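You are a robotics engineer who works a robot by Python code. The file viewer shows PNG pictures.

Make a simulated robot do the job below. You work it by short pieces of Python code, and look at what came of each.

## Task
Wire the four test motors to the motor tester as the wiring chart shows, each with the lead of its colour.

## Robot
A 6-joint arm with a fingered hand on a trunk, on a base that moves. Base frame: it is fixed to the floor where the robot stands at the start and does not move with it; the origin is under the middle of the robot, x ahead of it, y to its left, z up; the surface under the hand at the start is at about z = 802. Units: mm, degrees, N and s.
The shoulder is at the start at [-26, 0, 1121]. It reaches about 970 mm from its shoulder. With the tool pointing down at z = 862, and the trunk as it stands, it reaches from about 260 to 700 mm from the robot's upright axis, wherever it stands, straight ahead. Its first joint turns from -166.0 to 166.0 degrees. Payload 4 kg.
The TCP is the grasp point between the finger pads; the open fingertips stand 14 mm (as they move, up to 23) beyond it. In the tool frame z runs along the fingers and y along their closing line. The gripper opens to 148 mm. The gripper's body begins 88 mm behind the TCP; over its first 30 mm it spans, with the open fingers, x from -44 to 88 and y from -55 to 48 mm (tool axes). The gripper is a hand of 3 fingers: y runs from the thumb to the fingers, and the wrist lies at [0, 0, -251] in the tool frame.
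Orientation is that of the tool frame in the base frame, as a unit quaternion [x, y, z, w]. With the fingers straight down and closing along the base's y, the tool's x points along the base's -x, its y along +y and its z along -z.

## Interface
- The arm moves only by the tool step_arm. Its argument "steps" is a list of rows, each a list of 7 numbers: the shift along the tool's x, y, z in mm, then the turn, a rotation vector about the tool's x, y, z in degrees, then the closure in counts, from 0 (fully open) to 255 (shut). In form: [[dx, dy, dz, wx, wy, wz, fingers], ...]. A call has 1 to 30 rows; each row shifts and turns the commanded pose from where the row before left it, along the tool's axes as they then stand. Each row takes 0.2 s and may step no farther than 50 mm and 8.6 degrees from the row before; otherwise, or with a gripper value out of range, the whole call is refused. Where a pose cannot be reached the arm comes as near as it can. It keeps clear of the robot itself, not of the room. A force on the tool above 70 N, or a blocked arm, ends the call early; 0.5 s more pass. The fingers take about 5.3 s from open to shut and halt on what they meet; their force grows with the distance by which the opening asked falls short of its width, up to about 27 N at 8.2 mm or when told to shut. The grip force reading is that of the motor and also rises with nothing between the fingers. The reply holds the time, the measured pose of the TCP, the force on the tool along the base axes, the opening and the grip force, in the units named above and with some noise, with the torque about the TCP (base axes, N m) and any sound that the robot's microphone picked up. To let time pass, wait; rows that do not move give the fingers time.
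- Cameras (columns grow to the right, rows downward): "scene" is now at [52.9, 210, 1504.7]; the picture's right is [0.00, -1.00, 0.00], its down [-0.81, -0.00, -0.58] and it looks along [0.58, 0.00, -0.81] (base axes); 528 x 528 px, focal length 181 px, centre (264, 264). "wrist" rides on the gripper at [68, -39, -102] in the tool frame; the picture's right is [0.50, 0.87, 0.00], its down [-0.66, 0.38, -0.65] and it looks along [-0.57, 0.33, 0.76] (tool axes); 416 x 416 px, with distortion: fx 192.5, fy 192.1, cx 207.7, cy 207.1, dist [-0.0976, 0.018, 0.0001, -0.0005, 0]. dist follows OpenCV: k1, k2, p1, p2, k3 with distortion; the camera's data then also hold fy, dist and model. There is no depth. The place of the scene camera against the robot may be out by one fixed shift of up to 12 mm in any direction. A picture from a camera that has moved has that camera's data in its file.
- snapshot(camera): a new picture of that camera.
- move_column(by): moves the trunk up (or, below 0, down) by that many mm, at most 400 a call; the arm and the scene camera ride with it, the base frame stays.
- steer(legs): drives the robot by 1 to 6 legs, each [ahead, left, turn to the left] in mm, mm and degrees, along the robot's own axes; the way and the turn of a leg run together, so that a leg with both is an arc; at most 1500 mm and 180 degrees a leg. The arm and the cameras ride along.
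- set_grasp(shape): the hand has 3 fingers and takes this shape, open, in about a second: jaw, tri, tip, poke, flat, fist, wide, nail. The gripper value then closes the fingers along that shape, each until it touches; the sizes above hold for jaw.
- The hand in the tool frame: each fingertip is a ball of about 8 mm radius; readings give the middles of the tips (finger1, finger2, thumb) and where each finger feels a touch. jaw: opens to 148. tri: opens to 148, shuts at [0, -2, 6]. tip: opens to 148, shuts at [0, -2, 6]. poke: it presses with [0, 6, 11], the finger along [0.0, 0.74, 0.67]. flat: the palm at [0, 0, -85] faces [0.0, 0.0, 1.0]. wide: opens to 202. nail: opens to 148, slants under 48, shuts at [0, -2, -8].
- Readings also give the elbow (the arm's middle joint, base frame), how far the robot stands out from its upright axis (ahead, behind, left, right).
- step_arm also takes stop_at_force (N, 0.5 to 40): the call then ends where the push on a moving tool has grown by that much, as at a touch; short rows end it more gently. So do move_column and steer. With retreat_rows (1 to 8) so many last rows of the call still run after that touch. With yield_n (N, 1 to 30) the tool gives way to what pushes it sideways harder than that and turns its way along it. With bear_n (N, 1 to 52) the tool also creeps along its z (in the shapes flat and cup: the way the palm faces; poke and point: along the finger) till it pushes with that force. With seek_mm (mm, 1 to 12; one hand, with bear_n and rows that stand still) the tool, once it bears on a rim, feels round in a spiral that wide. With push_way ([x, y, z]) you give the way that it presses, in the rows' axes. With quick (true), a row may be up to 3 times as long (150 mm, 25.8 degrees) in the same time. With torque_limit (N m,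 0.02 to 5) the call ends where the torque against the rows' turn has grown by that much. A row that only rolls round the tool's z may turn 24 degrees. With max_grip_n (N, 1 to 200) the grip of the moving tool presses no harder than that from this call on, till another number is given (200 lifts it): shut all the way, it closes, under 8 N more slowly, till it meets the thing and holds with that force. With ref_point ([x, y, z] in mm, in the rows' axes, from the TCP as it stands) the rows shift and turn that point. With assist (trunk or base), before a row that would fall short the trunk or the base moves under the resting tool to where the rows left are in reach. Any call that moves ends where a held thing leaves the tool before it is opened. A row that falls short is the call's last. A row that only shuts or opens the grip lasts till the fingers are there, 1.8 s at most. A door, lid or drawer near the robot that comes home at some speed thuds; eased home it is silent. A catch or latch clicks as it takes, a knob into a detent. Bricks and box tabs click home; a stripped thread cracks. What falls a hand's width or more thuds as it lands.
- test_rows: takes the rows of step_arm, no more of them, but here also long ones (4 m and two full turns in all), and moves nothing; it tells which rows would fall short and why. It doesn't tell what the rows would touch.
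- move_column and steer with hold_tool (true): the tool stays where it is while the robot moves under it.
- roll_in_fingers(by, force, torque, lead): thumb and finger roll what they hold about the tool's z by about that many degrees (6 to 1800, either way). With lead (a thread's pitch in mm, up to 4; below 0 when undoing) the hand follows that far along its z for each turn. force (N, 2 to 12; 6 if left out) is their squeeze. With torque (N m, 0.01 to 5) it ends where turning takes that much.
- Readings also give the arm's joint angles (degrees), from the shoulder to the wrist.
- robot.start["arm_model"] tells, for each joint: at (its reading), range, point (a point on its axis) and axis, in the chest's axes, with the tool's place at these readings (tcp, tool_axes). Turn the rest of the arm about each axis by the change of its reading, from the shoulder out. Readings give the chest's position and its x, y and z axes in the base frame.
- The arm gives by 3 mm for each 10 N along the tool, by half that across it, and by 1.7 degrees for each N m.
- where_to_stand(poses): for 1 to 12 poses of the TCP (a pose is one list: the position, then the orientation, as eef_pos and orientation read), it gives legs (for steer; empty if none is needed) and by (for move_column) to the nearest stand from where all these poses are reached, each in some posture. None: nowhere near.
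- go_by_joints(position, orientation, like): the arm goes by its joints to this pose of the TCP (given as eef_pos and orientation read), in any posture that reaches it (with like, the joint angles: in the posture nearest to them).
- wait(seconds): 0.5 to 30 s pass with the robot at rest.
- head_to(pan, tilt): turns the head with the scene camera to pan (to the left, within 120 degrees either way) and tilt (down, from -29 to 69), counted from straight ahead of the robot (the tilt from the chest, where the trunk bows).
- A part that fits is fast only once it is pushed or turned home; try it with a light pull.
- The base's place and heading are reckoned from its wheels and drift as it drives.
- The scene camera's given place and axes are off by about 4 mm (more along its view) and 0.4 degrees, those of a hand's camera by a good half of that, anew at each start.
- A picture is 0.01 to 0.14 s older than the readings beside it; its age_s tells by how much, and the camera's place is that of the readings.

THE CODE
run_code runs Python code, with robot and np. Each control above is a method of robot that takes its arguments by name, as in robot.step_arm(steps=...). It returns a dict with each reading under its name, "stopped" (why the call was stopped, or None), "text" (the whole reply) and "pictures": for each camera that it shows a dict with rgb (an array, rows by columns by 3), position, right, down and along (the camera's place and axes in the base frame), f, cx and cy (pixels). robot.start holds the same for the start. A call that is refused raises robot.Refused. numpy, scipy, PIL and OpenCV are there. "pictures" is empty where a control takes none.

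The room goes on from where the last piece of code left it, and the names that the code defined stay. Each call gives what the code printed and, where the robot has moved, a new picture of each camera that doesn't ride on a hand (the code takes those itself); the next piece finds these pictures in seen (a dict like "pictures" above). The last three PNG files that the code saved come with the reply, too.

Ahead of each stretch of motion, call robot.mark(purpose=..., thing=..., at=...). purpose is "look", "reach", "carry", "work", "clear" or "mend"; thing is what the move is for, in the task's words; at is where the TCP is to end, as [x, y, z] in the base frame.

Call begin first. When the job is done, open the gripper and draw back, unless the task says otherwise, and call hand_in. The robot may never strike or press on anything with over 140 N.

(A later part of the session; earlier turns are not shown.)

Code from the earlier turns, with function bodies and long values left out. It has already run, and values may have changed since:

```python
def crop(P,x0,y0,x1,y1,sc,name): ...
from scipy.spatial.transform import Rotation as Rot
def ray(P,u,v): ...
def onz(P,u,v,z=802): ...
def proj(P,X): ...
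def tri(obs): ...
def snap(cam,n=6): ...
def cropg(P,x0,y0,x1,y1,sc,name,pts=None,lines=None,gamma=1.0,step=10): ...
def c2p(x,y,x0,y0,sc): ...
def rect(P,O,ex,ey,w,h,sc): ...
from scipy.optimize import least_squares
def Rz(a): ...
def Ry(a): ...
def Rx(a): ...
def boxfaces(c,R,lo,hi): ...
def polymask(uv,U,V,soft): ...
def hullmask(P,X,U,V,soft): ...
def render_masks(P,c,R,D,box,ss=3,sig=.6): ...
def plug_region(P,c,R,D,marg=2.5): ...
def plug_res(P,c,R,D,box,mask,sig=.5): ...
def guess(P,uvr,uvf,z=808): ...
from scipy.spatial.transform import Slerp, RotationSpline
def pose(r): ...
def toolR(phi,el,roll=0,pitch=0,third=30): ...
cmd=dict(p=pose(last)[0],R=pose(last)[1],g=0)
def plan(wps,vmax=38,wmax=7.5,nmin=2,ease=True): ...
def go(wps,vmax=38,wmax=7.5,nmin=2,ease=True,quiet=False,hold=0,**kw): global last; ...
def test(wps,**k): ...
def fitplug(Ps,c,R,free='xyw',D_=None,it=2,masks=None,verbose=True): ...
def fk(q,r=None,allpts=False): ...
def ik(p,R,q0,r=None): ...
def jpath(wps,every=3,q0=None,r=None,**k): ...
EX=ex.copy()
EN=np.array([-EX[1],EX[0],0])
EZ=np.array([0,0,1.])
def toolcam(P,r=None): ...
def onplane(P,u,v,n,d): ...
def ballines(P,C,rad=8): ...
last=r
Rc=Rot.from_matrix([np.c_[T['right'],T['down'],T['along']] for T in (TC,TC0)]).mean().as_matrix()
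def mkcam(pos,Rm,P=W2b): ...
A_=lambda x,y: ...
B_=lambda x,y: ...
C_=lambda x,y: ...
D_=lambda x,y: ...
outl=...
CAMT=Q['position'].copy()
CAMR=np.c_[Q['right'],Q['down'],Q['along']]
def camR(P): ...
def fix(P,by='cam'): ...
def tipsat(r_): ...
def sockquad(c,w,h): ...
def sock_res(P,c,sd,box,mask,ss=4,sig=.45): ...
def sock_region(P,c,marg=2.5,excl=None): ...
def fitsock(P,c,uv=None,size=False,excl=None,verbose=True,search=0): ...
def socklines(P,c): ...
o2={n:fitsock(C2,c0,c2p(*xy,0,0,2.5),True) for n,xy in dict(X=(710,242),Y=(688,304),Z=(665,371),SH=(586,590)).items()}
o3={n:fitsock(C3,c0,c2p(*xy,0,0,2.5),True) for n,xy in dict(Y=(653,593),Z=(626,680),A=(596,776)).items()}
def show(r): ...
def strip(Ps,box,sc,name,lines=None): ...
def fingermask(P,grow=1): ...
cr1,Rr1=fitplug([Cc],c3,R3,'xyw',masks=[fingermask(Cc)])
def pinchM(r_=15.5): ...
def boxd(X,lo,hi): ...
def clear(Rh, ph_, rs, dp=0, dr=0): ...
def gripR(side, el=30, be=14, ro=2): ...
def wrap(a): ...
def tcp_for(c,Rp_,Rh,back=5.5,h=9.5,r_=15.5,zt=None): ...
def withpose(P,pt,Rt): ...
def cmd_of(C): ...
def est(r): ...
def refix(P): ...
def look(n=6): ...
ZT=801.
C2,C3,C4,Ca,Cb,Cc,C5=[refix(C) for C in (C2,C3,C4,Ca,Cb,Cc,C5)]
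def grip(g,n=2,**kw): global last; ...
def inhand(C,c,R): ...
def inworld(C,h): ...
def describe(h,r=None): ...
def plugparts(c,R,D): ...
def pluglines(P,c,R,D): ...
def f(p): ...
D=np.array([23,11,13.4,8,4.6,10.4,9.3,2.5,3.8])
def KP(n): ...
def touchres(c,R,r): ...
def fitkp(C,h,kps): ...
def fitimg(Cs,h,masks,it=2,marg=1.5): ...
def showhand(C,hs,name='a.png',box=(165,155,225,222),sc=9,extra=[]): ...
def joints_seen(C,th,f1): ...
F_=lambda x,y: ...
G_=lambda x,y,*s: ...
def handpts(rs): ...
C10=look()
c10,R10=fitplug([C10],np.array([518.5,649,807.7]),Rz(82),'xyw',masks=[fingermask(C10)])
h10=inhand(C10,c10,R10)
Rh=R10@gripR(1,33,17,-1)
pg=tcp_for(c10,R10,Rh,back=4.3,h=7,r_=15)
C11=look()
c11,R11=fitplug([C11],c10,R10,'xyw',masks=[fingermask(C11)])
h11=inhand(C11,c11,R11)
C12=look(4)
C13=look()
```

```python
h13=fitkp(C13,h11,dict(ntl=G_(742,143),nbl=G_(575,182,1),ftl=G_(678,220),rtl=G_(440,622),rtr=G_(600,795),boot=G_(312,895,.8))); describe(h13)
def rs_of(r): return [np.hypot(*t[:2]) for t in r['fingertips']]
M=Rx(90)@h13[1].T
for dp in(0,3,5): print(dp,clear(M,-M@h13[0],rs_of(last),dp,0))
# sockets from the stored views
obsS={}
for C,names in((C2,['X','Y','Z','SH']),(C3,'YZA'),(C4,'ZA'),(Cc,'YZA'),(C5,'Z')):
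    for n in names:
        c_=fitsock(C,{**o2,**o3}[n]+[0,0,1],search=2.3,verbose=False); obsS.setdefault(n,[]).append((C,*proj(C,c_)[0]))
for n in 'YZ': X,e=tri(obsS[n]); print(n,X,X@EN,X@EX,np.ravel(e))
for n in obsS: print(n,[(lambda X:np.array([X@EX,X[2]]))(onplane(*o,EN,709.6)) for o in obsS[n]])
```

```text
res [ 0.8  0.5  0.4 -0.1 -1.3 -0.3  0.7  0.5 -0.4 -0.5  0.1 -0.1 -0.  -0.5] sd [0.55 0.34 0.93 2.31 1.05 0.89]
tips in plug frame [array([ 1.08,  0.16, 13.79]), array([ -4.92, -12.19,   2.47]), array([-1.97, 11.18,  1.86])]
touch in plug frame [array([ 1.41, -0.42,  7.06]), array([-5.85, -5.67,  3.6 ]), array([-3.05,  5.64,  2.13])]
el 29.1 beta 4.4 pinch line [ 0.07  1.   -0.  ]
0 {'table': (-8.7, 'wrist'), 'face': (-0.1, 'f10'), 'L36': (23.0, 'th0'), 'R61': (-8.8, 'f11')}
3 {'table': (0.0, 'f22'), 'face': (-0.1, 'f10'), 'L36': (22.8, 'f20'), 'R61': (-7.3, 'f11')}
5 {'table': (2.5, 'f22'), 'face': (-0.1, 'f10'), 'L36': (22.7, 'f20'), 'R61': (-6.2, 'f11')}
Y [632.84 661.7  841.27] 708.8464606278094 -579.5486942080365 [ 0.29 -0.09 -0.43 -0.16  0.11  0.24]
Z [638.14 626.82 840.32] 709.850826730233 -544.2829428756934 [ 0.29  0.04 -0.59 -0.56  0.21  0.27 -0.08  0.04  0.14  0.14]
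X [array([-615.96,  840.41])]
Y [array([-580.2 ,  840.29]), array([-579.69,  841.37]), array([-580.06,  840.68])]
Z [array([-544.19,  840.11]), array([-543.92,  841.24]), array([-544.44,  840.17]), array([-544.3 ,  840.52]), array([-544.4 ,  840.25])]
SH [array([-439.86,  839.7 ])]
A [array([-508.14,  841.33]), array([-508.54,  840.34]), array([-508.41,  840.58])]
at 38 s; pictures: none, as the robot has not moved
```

```python
NF=709.6; ZS=840.4; PHI=np.degrees(np.arctan2(EN[1],EN[0]))
def SP(x,z=None,n=None): return EN*(NF if n is None else n)+EX*x+EZ*(ZS if z is None else z)
SOCK=dict(X=SP(-616.1),Y=SP(-580.1),Z=SP(-544.2),A=SP(-508.3),SH=SP(-439.9))
TIP=np.array([D[0]/2+D[3],0,0])
def ins_pose(h,S,back,up=0,right=0,dp=4,dr=0,dy=0,roll=90):
    Rp_=Rz(PHI+dy)@Ry(dp)@Rx(roll+dr); Rt=Rp_@h[1].T
    tip=S-EN*back+EZ*up+EX*right
    return tip-Rt@(h[0]+h[1]@TIP),Rt
def pathclear(wps,rs=None,**k):
    _,Pp,RR=plan(wps,**k); H,rad,nm=handpts(rs or rs_of(last)); rad=np.where(nm=='wrist',50,rad); o=[]
    for p,R in zip(Pp,RR):
        X=H@R.T+p; Y=np.c_[X@EN,X@EX,X[:,2]]
        d=np.minimum(np.minimum(boxd(Y,[NF,-634,790],[NF+62,-489,884]),boxd(Y,[NF,-467,790],[NF+62,-225,869])),boxd(Y,[NF+6,-462,790],[NF+55,-230,930]))
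        d=np.minimum(d,boxd(Y,[840,-640,790],[960,-240,1090]))
        o.append(((X[:,2]-rad).min()-ZT,(d-rad).min()))
    o=np.array(o); print('table',o[:,0].round(0)); print('boxes',o[:,1].round(0))
pa,Ra=ins_pose(h13,SOCK['X'],22,18)
Rm=Slerp([0,1],Rot.from_matrix([cmd['R'],Ra]))(.55).as_matrix()
wps=[((cmd['p']+pa)/2+[0,0,22],Rm,255),(pa,Ra,255)]
pathclear(wps,wmax=6); jpath(wps,4,wmax=6)
r=go(wps,wmax=6,hold=2)
C14=look(); S14=snap('scene',4)
cropg(C14,0,0,416,416,2.5,'a.png',step=20,lines=sum([socklines(C14,SOCK[k]) for k in 'XYZA'],[]))
cropg(C14,165,158,225,222,16,'b.png',step=5,gamma=.8)
crop(S14,205,235,335,345,8,'c.png')
```

```text
table [23. 25. 29. 32. 34. 36. 36. 36. 34. 33. 31. 29. 27. 26. 25. 23. 22. 21. 20.]
boxes [98. 97. 95. 92. 90. 86. 82. 78. 73. 69. 64. 60. 55. 50. 45. 41. 36. 32. 30.]
0 [517. 646. 842.] [-25.  44. 127. -27. -54.  58.] 0.0
4 [528. 652. 859.] [-24.  46. 127. -27. -63.  77.] 0.0
8 [543. 660. 872.] [-25.  50. 125. -22. -74.  98.] 0.0
12 [560. 669. 873.] [-29.  54. 122. -12. -82. 120.] 0.0
16 [578. 679. 865.] [-34.  58. 118.   2. -85. 143.] 0.0
18 [584. 682. 861.] [-35.  59. 116.   6. -85. 149.] 0.0
{'stopped': None, 'time_s': 42.2, 'eef_pos': [584.6, 681.5, 861.4], 'force': [-0.5, -0.3, -0.7], 'moment': [0.0, -0.01, -0.05], 'finger_gap': 9.4, 'finger_force': 6.9, 'fingertips': [[5.5, 3.4, 5.0], [-12.0, 7.6, 5.4], [-0.1, -12.7, 6.7]]}
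{'mean force': [-0.13, -0.03, -0.42], 'touch': [[0.4, 0.4, 6.5], [-8.6, 2.7, 4.1], [-2.9, -6.3, 6.4]]}
err [ 0.71 -0.14  0.75] [-0.16  0.12 -0.32]
at 42 s; pictures: scene, a.png, b.png, c.png
```

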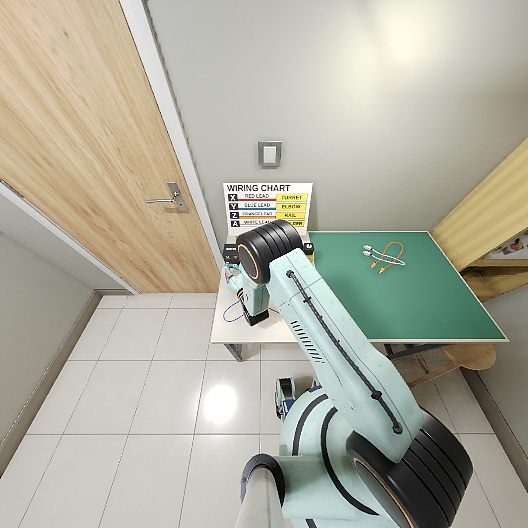

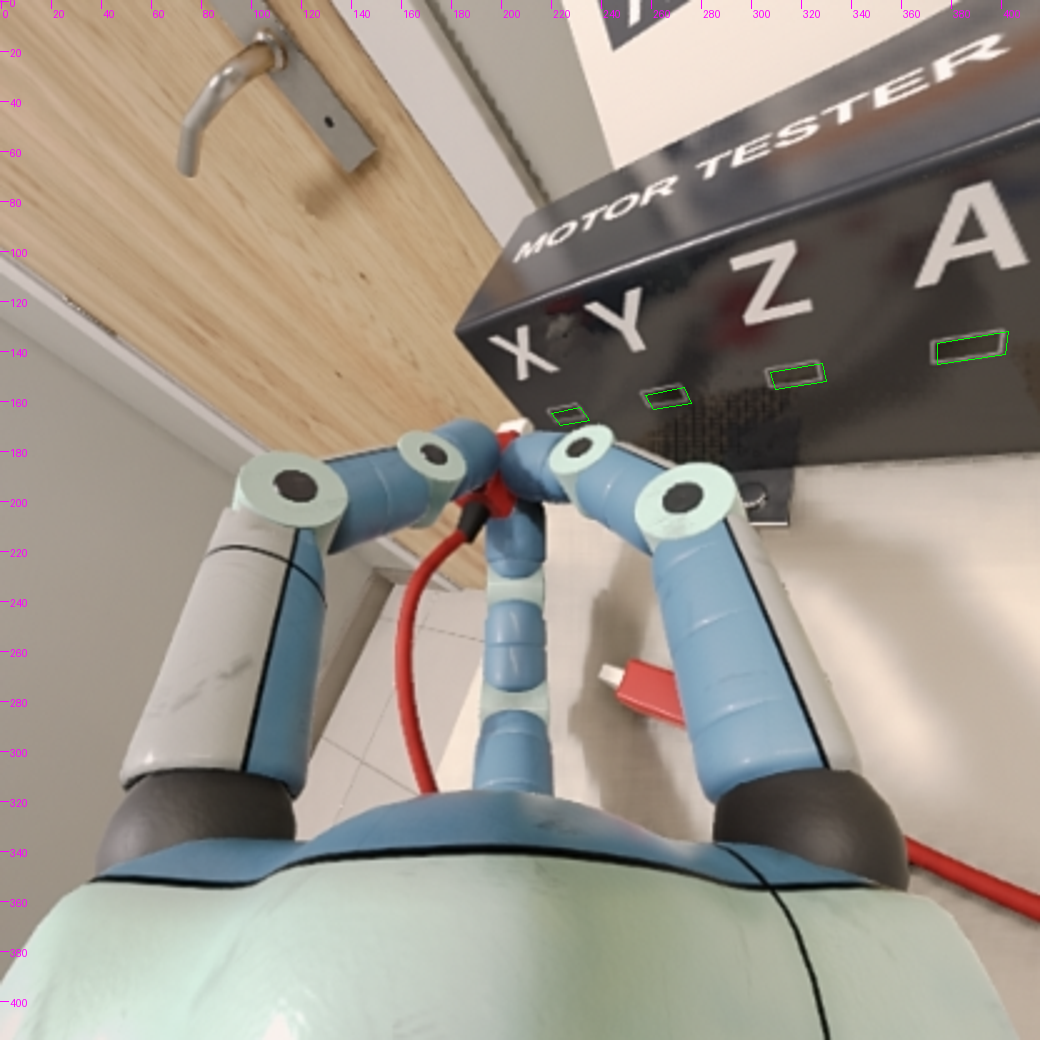

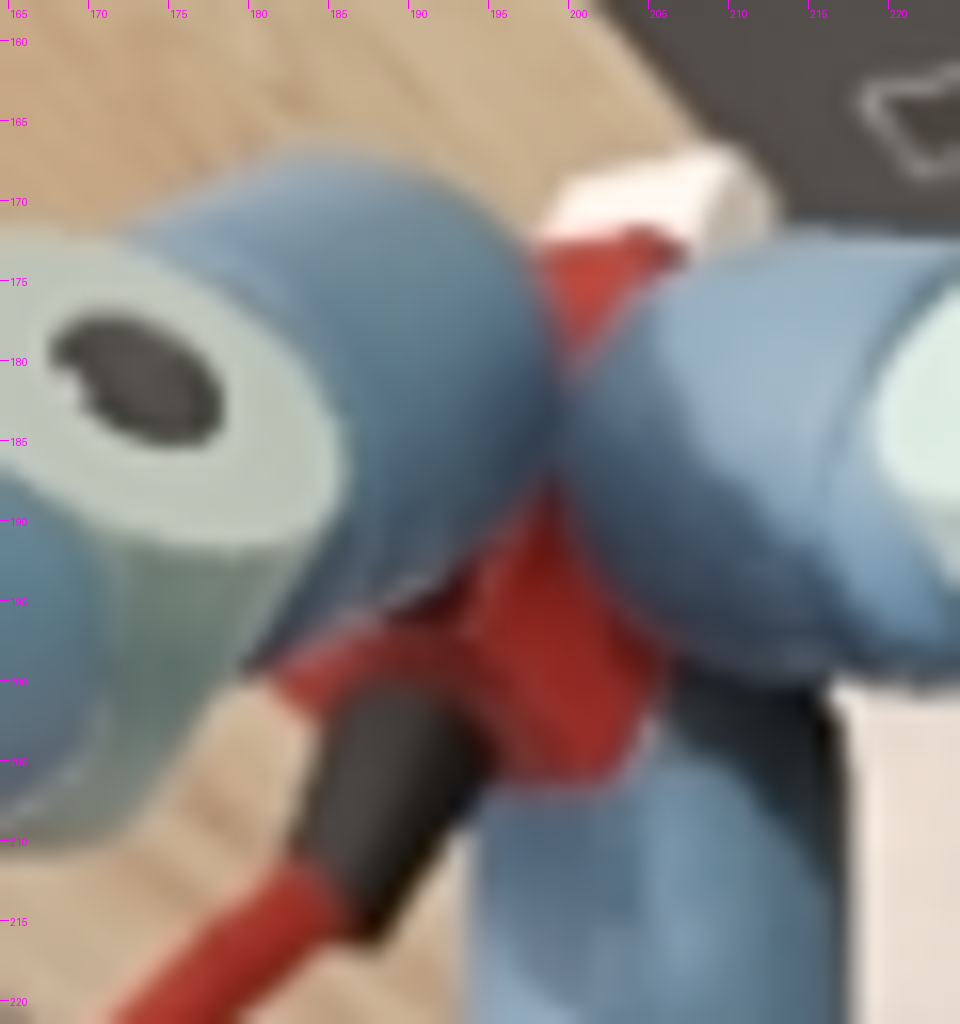

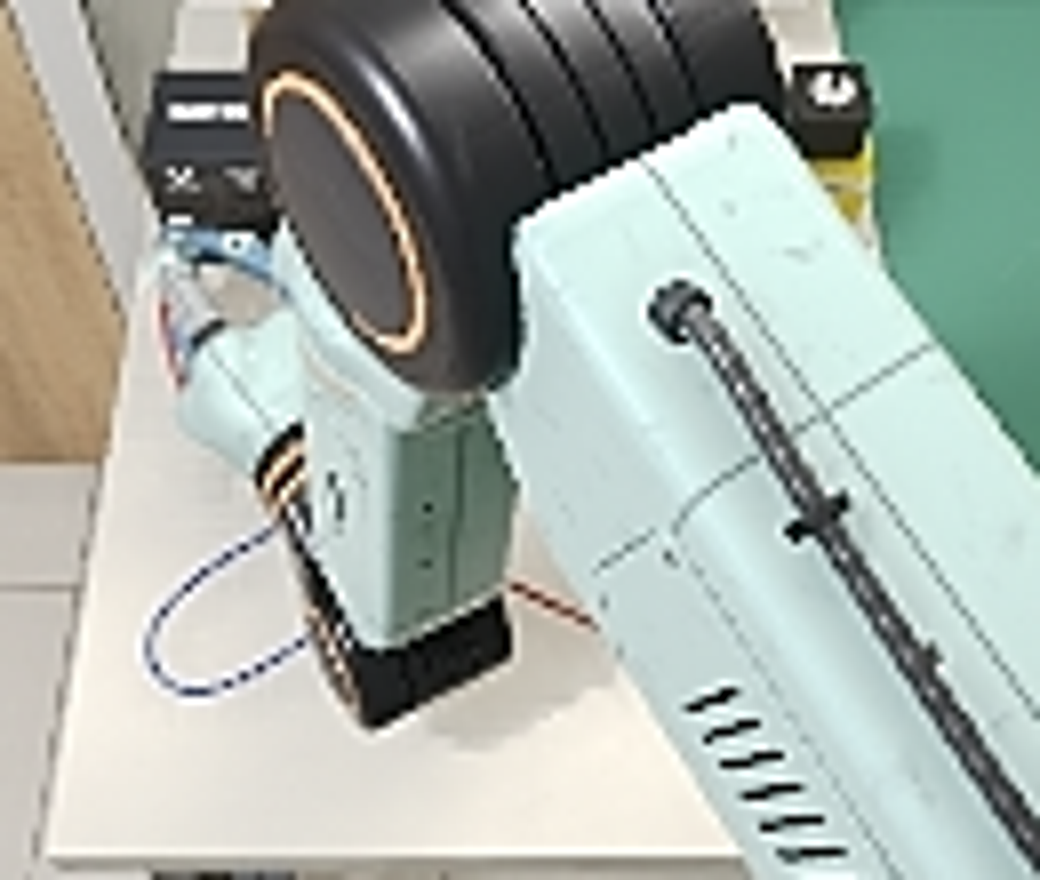

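```python
for n in 'XYZA':
    c_=fitsock(C14,SOCK[n],search=2.3,size=True); obsS[n].append((C14,*proj(C14,c_)[0]))
CAMT0=CAMT.copy(); CAMR0=CAMR.copy()
def bundle(verbose=True):
    names=list(obsS); pics=[]
    for n in names:
        for o in obsS[n]:
            if not any(o[0] is p for p in pics): pics.append(o[0])
    ests=[est(P['r']) for P in pics]; ns=len(names)
    def unpack(p):
        ct=p[:3]; cR=Rot.from_rotvec(p[3:6],degrees=True).as_matrix()@Rc
        S={n:SP(x,p[8]+p[10]*(x+550)/100,p[7]+p[9]*(x+550)/100) for n,x in zip(names,p[11:11+ns])}
        return ct,cR,S,p[11+ns:].reshape(-1,3)
    def f(p):
        ct,cR,S,dp_=unpack(p); Qn=mkcam(ct,cR); res=[]
        for c,pts in outl:
            for u,v in pts: res.append((np.linalg.norm(np.cross(c-ct,ray(Qn,u,v)))-p[6])/1.2)
        cams=[mkcam(e[0]+d+e[1]@ct,e[1]@cR) for e,d in zip(ests,dp_)]
        for n in names:
            for P,u,v in obsS[n]:
                i=[P is q for q in pics].index(True); res+=list((proj(cams[i],S[n])[0]-[u,v])/.15)
        return np.r_[res,dp_.ravel()/.35,p[3:6]/.4,(ct-[68,-39.3,-102])/2.5,p[9]/.3,p[10]/.15]
    p0=np.r_[CAMT,Rot.from_matrix(CAMR@Rc.T).as_rotvec(degrees=True),8.2,NF,ZS,0,0,[SOCK[n]@EX for n in names],np.zeros(3*len(pics))]
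    s=least_squares(f,p0,x_scale='jac'); sd=np.sqrt(np.diag(np.linalg.inv(s.jac.T@s.jac)))
    if verbose: print(s.x[:11+ns],'\nsd',sd[:11+ns],'\nrms',np.sqrt(np.mean(s.fun**2)),'\n',s.x[11+ns:].reshape(-1,3)[-8:])
    return unpack(s.x),s.x
(ct,cR,S_,dp_),px=bundle()
h14=fitkp(C14,h13,dict(ntl=G_(733,140),nbl=G_(565,178),ntr=G_(785,205,.8),ftl=G_(672,222),rtl=G_(455,615,1.2),rtr=G_(608,797),rbl=G_(260,680,1),boot=G_(335,903,.8))); describe(h14)
fitplug([C14],cr1,Rr1,'xy',masks=[fingermask(C14)])
for bk in(8,0,-8):
    p_,R_=ins_pose(h14,SOCK['X'],bk); H,rad,nm=handpts(rs_of(last)); Y=(H@R_.T+p_-[552.5,646,807.7])@Rr1
    d=np.minimum(boxd(Y,[-11.5,-5.5,-6.7],[11.5,5.5,6.7]),boxd(Y,[0,-2.3,-5.2],[19.5,2.3,5.2]))-rad; print(bk,d.min(),nm[d.argmin()])
```

```text
sock [629.06 698.68 842.46] n,x 709.60 -616.71 [11.38  5.13  0.9 ] rms 5.0
sock [633.4  663.3  841.99] n,x 709.60 -581.06 [11.36  5.25  0.9 ] rms 6.1
sock [637.77 627.77 841.45] n,x 709.60 -545.27 [11.44  5.42  0.9 ] rms 6.2
sock [642.17 591.99 841.06] n,x 709.60 -509.21 [11.42  5.35  0.9 ] rms 5.8
[  67.17  -37.15 -101.33   -0.33    0.07   -0.16    8.36  709.42  842.25   -0.23   -0.06 -615.63 -579.89 -544.04 -439.93 -508.05] 
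sd [0.52 0.44 0.74 0.11 0.12 0.14 0.27 0.89 0.76 0.25 0.14 0.79 0.64 0.53 0.51 0.48] 
rms 0.5335917955061007 
 [[ 0.14  0.15  0.26]
 [ 0.1  -0.18 -0.15]
 [-0.38  0.25 -0.52]
 [ 0.03 -0.05  0.17]
 [ 0.1  -0.12  0.22]
 [ 0.02 -0.06  0.02]]
res [ 0.4  0.4  0.2 -0.1  0.2  0.5 -1.1 -0.3  0.4  1.3  0.7 -0.3 -1.4 -1.4  0.2  0.4 -0.2  0.3] sd [0.52 0.29 0.85 1.98 1.01 0.9 ]
tips in plug frame [array([ 1.37,  0.55, 14.47]), array([ -5.77, -11.31,   2.97]), array([-1.86, 11.91,  2.06])]
touch in plug frame [array([-0.06,  0.65,  8.54]), array([-6.  , -5.29,  3.9 ]), array([-2.56,  5.02,  3.01])]
el 27.8 beta 7.1 pinch line [ 0.11  0.99 -0.02]
plug [555.   647.62 807.05] yaw,pitch,roll [87.38  0.    0.  ] rms 16.3
8 3.900822977144127 f22
0 0.32542968181459564 f22
-8 -1.4683390696966336 f22
at 42 s; pictures: none, as the robot has not moved
```

```python
CAMT,CAMR=ct.copy(),cR.copy(); NF,ZS=px[7],px[8]; SOCK.update(S_); ZT=802.
kp14=dict(ntl=G_(733,140),nbl=G_(565,178),ntr=G_(785,205,.8),ftl=G_(672,222),rtl=G_(455,615,1.2),rtr=G_(608,797),rbl=G_(260,680,1),boot=G_(335,903,.8))
h14=fitkp(C14,h13,kp14); describe(h14)
hh=h14
p1,R1=ins_pose(hh,SOCK['X'],10,7); p2,R2=ins_pose(hh,SOCK['X'],3,0)
go([(p1,R1,255)],vmax=6,quiet=True)
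r=go([(p2,R2,255)],vmax=2,ease=False,stop_at_force=3,hold=2)
C15=look()
def nosereport(C,h,S,fit=True,excl=None):
    c,R=inworld(C,h); tip=c+R@TIP; d=tip-S
    print('nose: back %.2f right %.2f up %.2f'%(-d@EN,d@EX,d[2]),'yaw,pitch,roll',Rot.from_matrix(Rz(-PHI)@R).as_euler('ZYX',degrees=True))
    return d
nosereport(C15,hh,SOCK['X'])
for n in 'YZ': print((fitsock(C15,SOCK[n],search=1.6)-SOCK[n])@np.c_[EX,EZ])
cropg(C15,165,145,235,222,14,'a.png',step=5,gamma=.8,lines=socklines(C15,SOCK['X'])+pluglines(C15,*inworld(C15,hh),D))
cropg(C15,0,0,416,416,2.5,'b.png',step=20)
```

```text
res [ 0.4  0.5  0.3 -0.2  0.2  0.5 -1.1 -0.2  0.5  1.3  0.6 -0.4 -1.3 -1.5  0.3  0.3 -0.2  0.2] sd [0.52 0.29 0.84 1.99 1.01 0.91]
tips in plug frame [array([ 1.35,  0.39, 13.96]), array([ -5.82, -11.37,   2.38]), array([-1.93, 11.86,  1.67])]
touch in plug frame [array([-0.1 ,  0.55,  8.04]), array([-6.06, -5.35,  3.37]), array([-2.62,  4.96,  2.57])]
el 28.1 beta 6.8 pinch line [ 0.11  0.99 -0.01]
{'stopped': None, 'time_s': 44.8, 'eef_pos': [602.7, 682.9, 845.1], 'force': [-0.7, 0.0, -0.6], 'moment': [-0.01, 0.02, -0.03], 'finger_gap': 9.4, 'finger_force': 8.2, 'fingertips': [[5.5, 3.4, 5.0], [-12.0, 7.6, 5.4], [-0.1, -12.7, 6.7]]}
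{'mean force': [0.02, -0.14, -0.3], 'touch': [[-0.3, -1.0, 6.8], [-9.6, 2.7, 4.5], [-3.4, -6.8, 5.7]]}
err [ 0.42 -0.71 -0.37] [ 0.02 -0.02  0.02]
nose: back 2.03 right 1.28 up 0.12 yaw,pitch,roll [ 0.04  3.95 90.08]
sock [633.38 662.51 841.31] n,x 709.48 -580.28  rms 8.1
[-0.39 -0.96]
sock [637.71 626.69 841.25] n,x 709.40 -544.20  rms 7.4
[-0.16 -0.99]
at 45 s; pictures: scene, a.png, b.png
```

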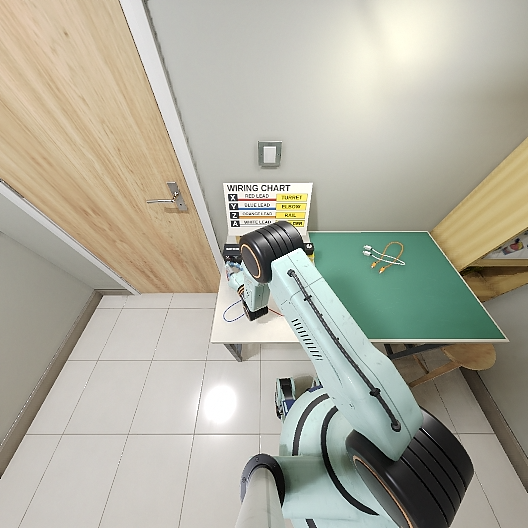

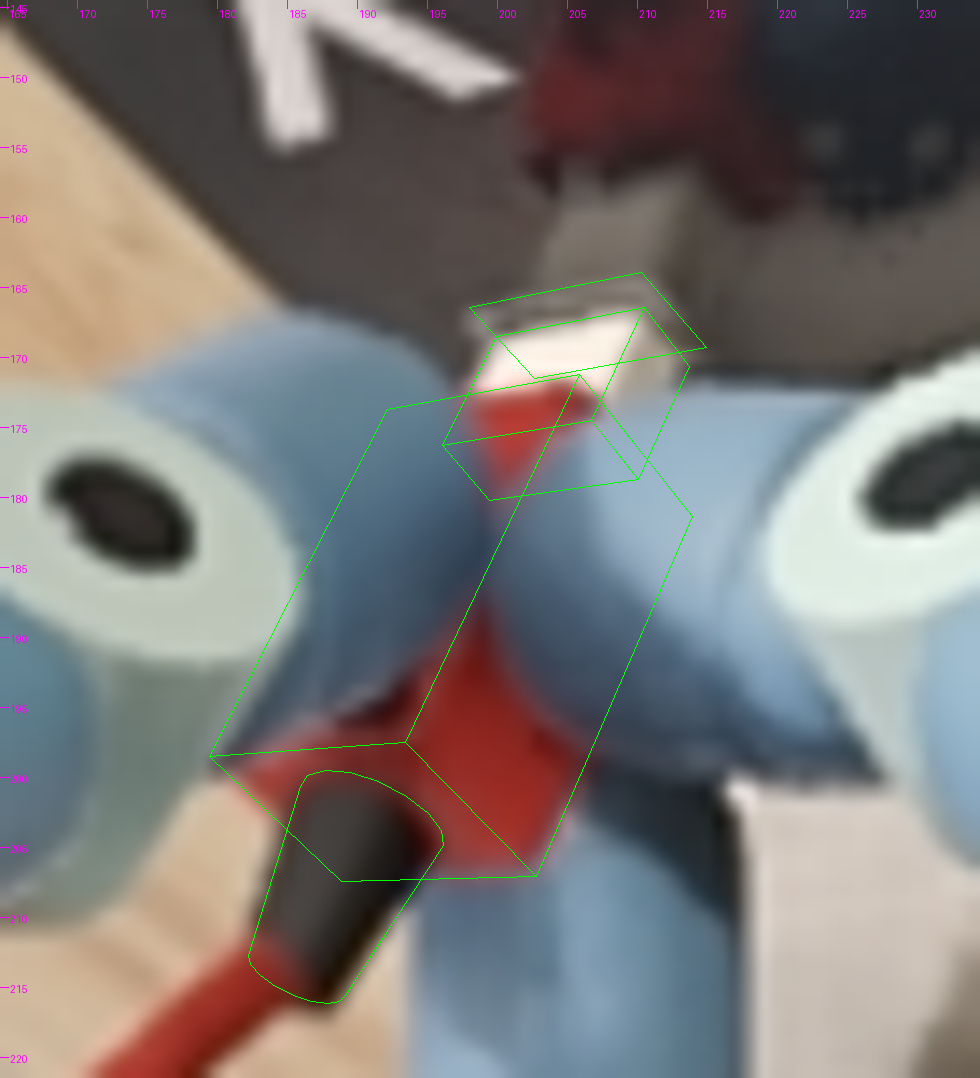

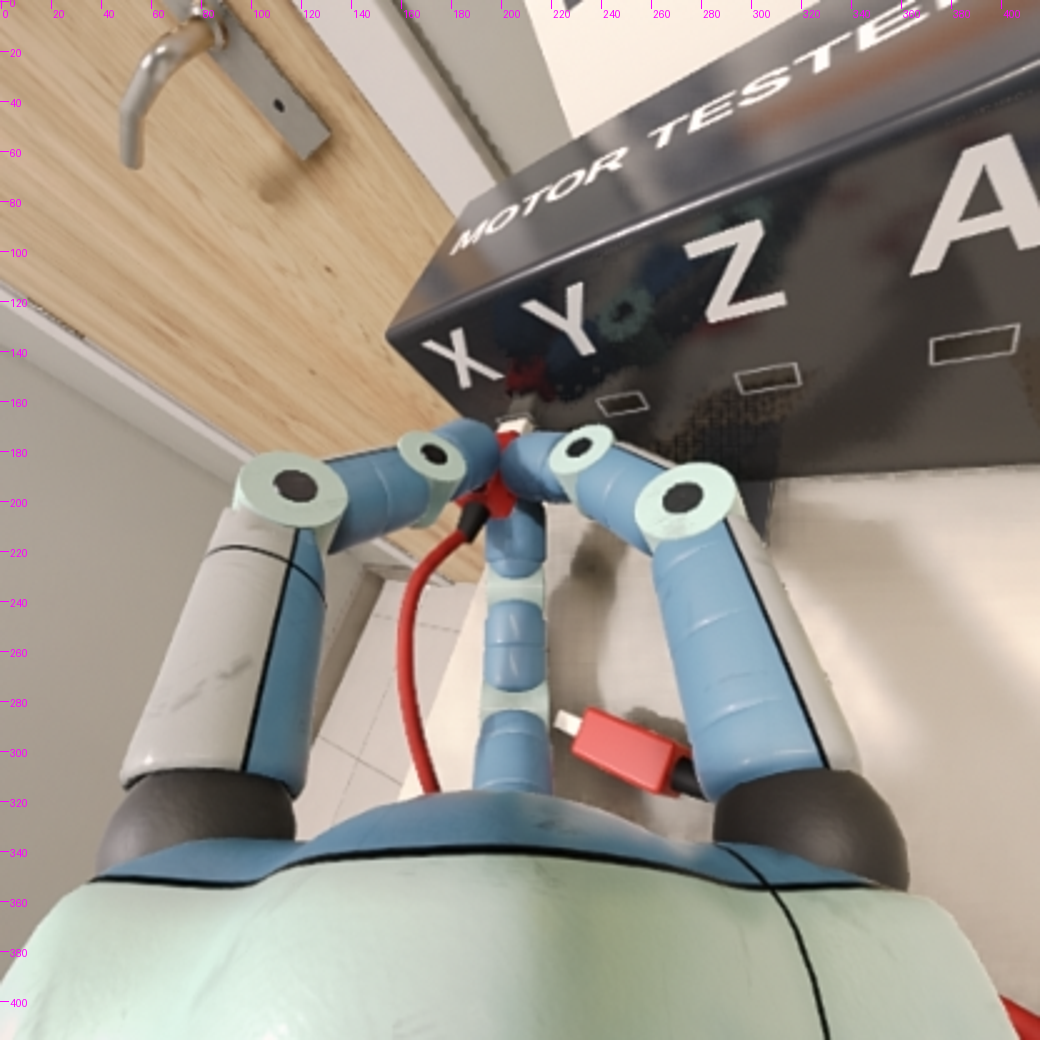

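```python
def rel(fw=0,right=0,up=0): return cmd['p']+EN*fw+EX*right+EZ*up
def view(C,h,S,name='a.png',others='YZ'):
    d=nosereport(C,h,S)
    if len(others):
        e=np.mean([(fitsock(C,SOCK[n],search=1.6,verbose=False)-SOCK[n]) for n in others],0); print('  by picture: right %.2f up %.2f'%((d-e)@EX,(d-e)[2]))
    strip([C,C],(178,148,226,222),12,name,lines=[[],socklines(C,S)+pluglines(C,*inworld(C,h),D)])
robot.mark(purpose='work',thing='red lead into socket X',at=rel(10,-1.3,-1).tolist())
r=go([(rel(.7,-1.3,-.7),cmd['R'],255)],nmin=1,quiet=True)
C=look(3); view(C,hh,SOCK['X'],'a.png')
r=go([(rel(5,0,-.2),cmd['R'],255)],vmax=.6,ease=False,stop_at_force=3,hold=2)
C16=look(); view(C16,hh,SOCK['X'],'b.png')
```

```text
nose: back 1.81 right 0.79 up 0.32 yaw,pitch,roll [-0.03  3.96 90.09]
  by picture: right 0.51 up 1.02
{'stopped': "stopped in row 9: the force on the tool changed by as much as was asked; the commanded pose now lies on the row's line, as far along as the tool got", 'time_s': 47.7, 'eef_pos': [606.3, 683.6, 844.6], 'force': [-1.2, 0.3, 0.7], 'moment': [0.02, -0.01, 0.0], 'finger_gap': 8.6, 'finger_force': 9.8, 'fingertips': [[4.2, 2.3, 3.5], [-12.0, 7.6, 5.4], [0.0, -12.2, 5.8]]}
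{'touch': [[0.5, 0.4, 7.4], [-9.1, 3.2, 3.0], [-2.6, -7.1, 6.4]], 'stopped in row 9': "the force on the tool changed by as much as was asked; the commanded pose now lies on the row's line, as far along as the tool got"}
err [-1.48 -2.    0.03] [ 0.16 -0.09  0.05]
nose: back -1.56 right 1.25 up 0.17 yaw,pitch,roll [-0.01  3.92 90.14]
  by picture: right 0.99 up 0.88
at 48 s; pictures: scene, a.png, b.png
```

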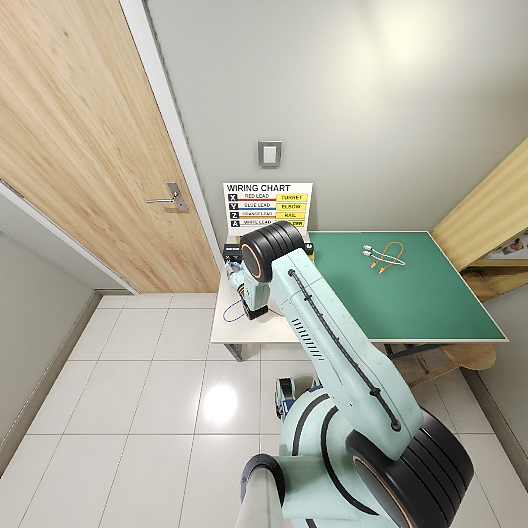

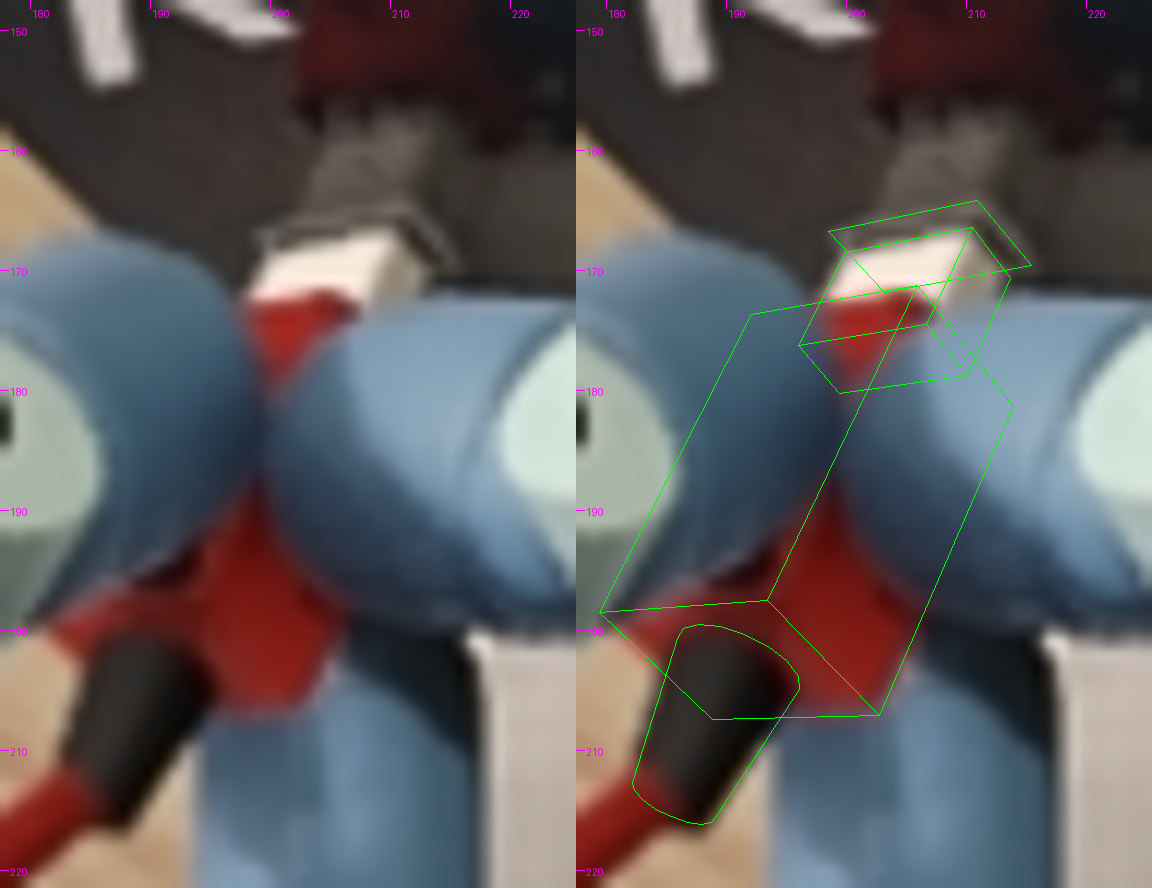

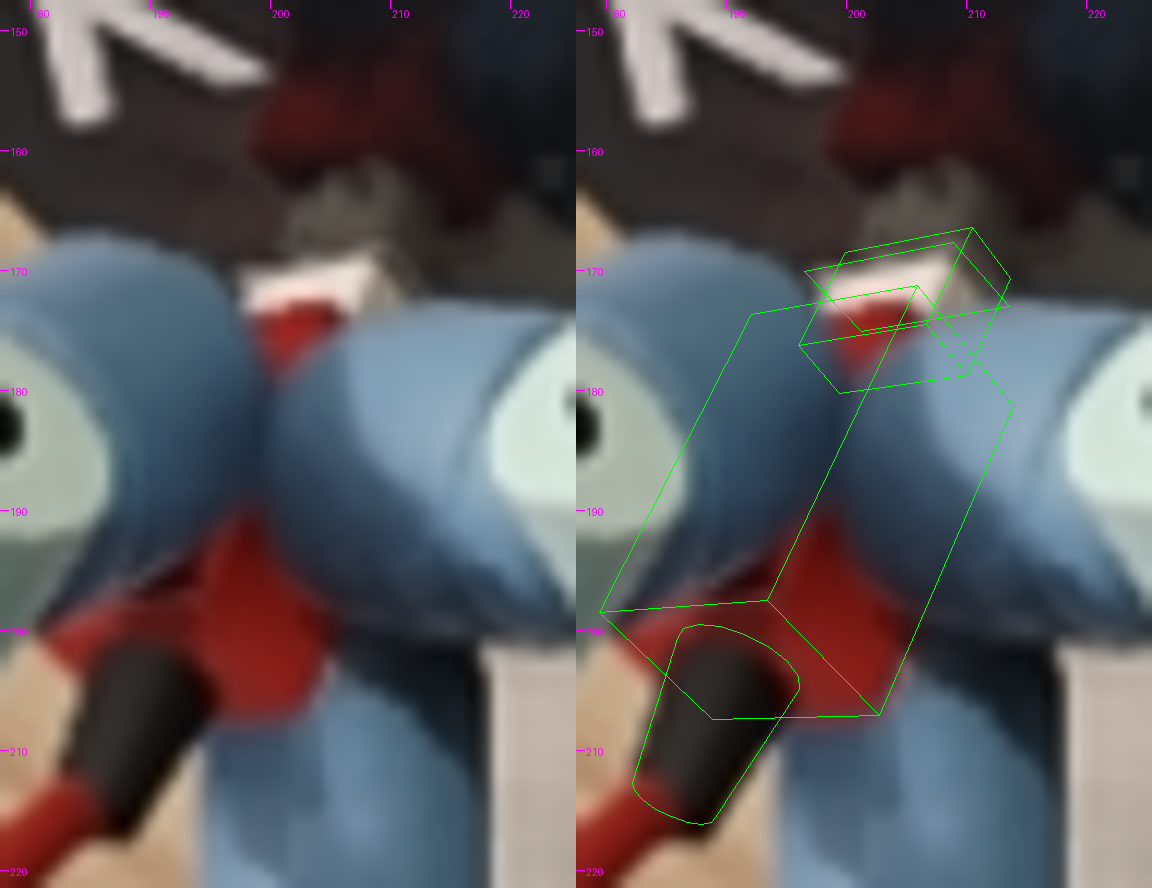

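```python
def F3(r): 
    f=np.array(r.get('mean force',r['force'])); return np.array([f@EN,f@EX,f[2]])
def nudge(fw=0,right=0,up=0,n=2,hold=3,g=255,**k):
    r=go([(rel(fw,right,up),cmd['R'],g)],nmin=n,ease=False,quiet=True,hold=hold,**k)
    print('F(fw,right,up)',F3(r),'M',r['moment'],'grip',r['finger_force'],r['stopped'],{k_:r[k_] for k_ in r if 'sound' in k_ or 'heard' in k_}); return r
r=nudge(1,-1,-.8)
C17=look(4); view(C17,hh,SOCK['X'],'a.png')
```

```text
F(fw,right,up) [-3.42  3.16  1.55] M [0.04, -0.04, -0.01] grip 10.5 None {}
nose: back -0.66 right 0.79 up -0.01 yaw,pitch,roll [-0.03  3.86 90.1 ]
  by picture: right 0.46 up 0.11
at 49 s; pictures: scene, a.png
```

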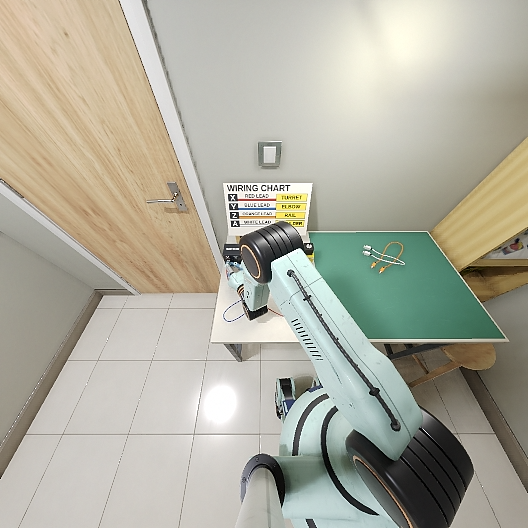

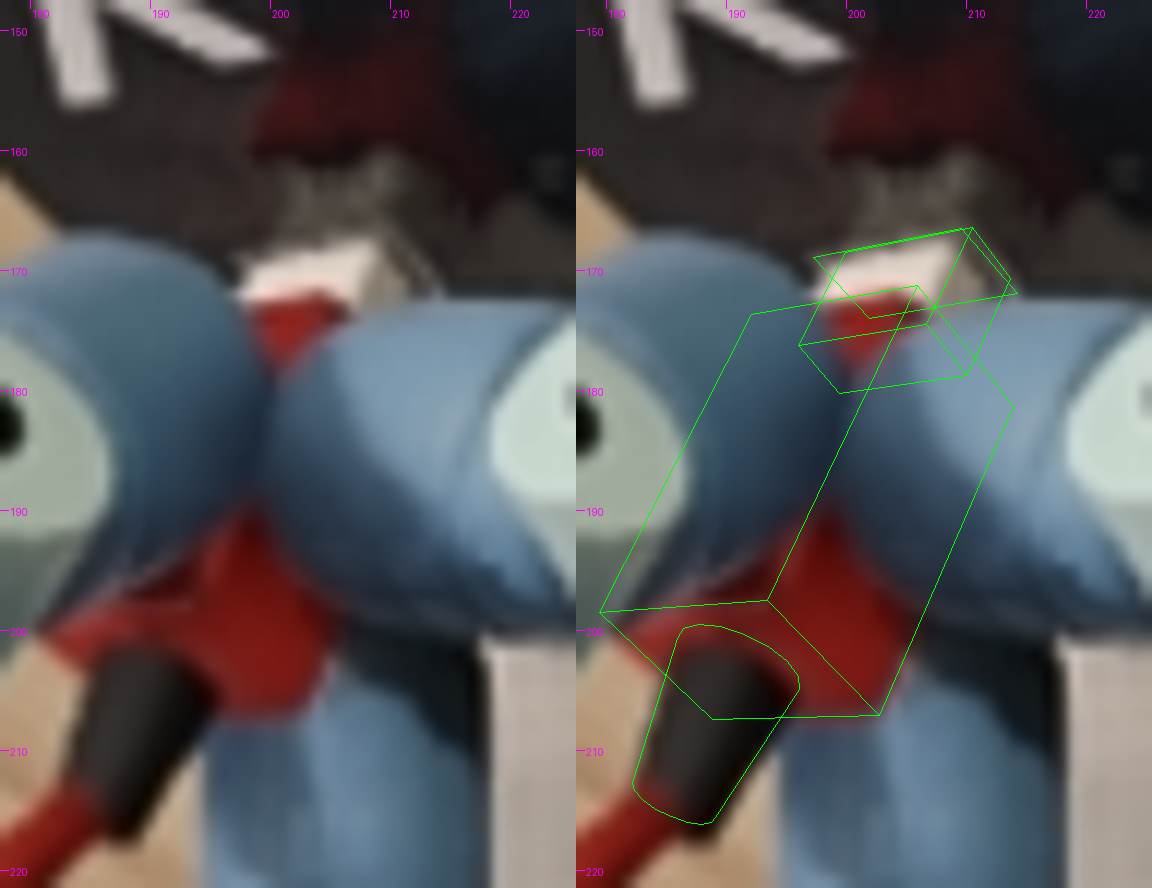

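```python
r=nudge(0,1.4,.7)
nosereport(refix(dict(C17,r=last)),hh,SOCK['X'])
f=F3(r)
r=nudge(1.2,np.clip(f[1]*.25,-.6,.6),np.clip(f[2]*.25,-.6,.6))
C18=look(4); view(C18,hh,SOCK['X'],'a.png')
```

```text
F(fw,right,up) [-2.15  1.28  0.93] M [0.06, -0.08, -0.01] grip 9.6 None {}
nose: back -0.61 right 1.46 up -0.16 yaw,pitch,roll [ 0.05  3.91 90.14]
F(fw,right,up) [-3.74  0.74  1.11] M [0.02, -0.03, 0.02] grip 10.1 None {}
nose: back -0.74 right 2.10 up 0.04 yaw,pitch,roll [ 0.09  3.96 90.07]
  by picture: right 1.80 up 1.09
at 51 s; pictures: scene, a.png
```

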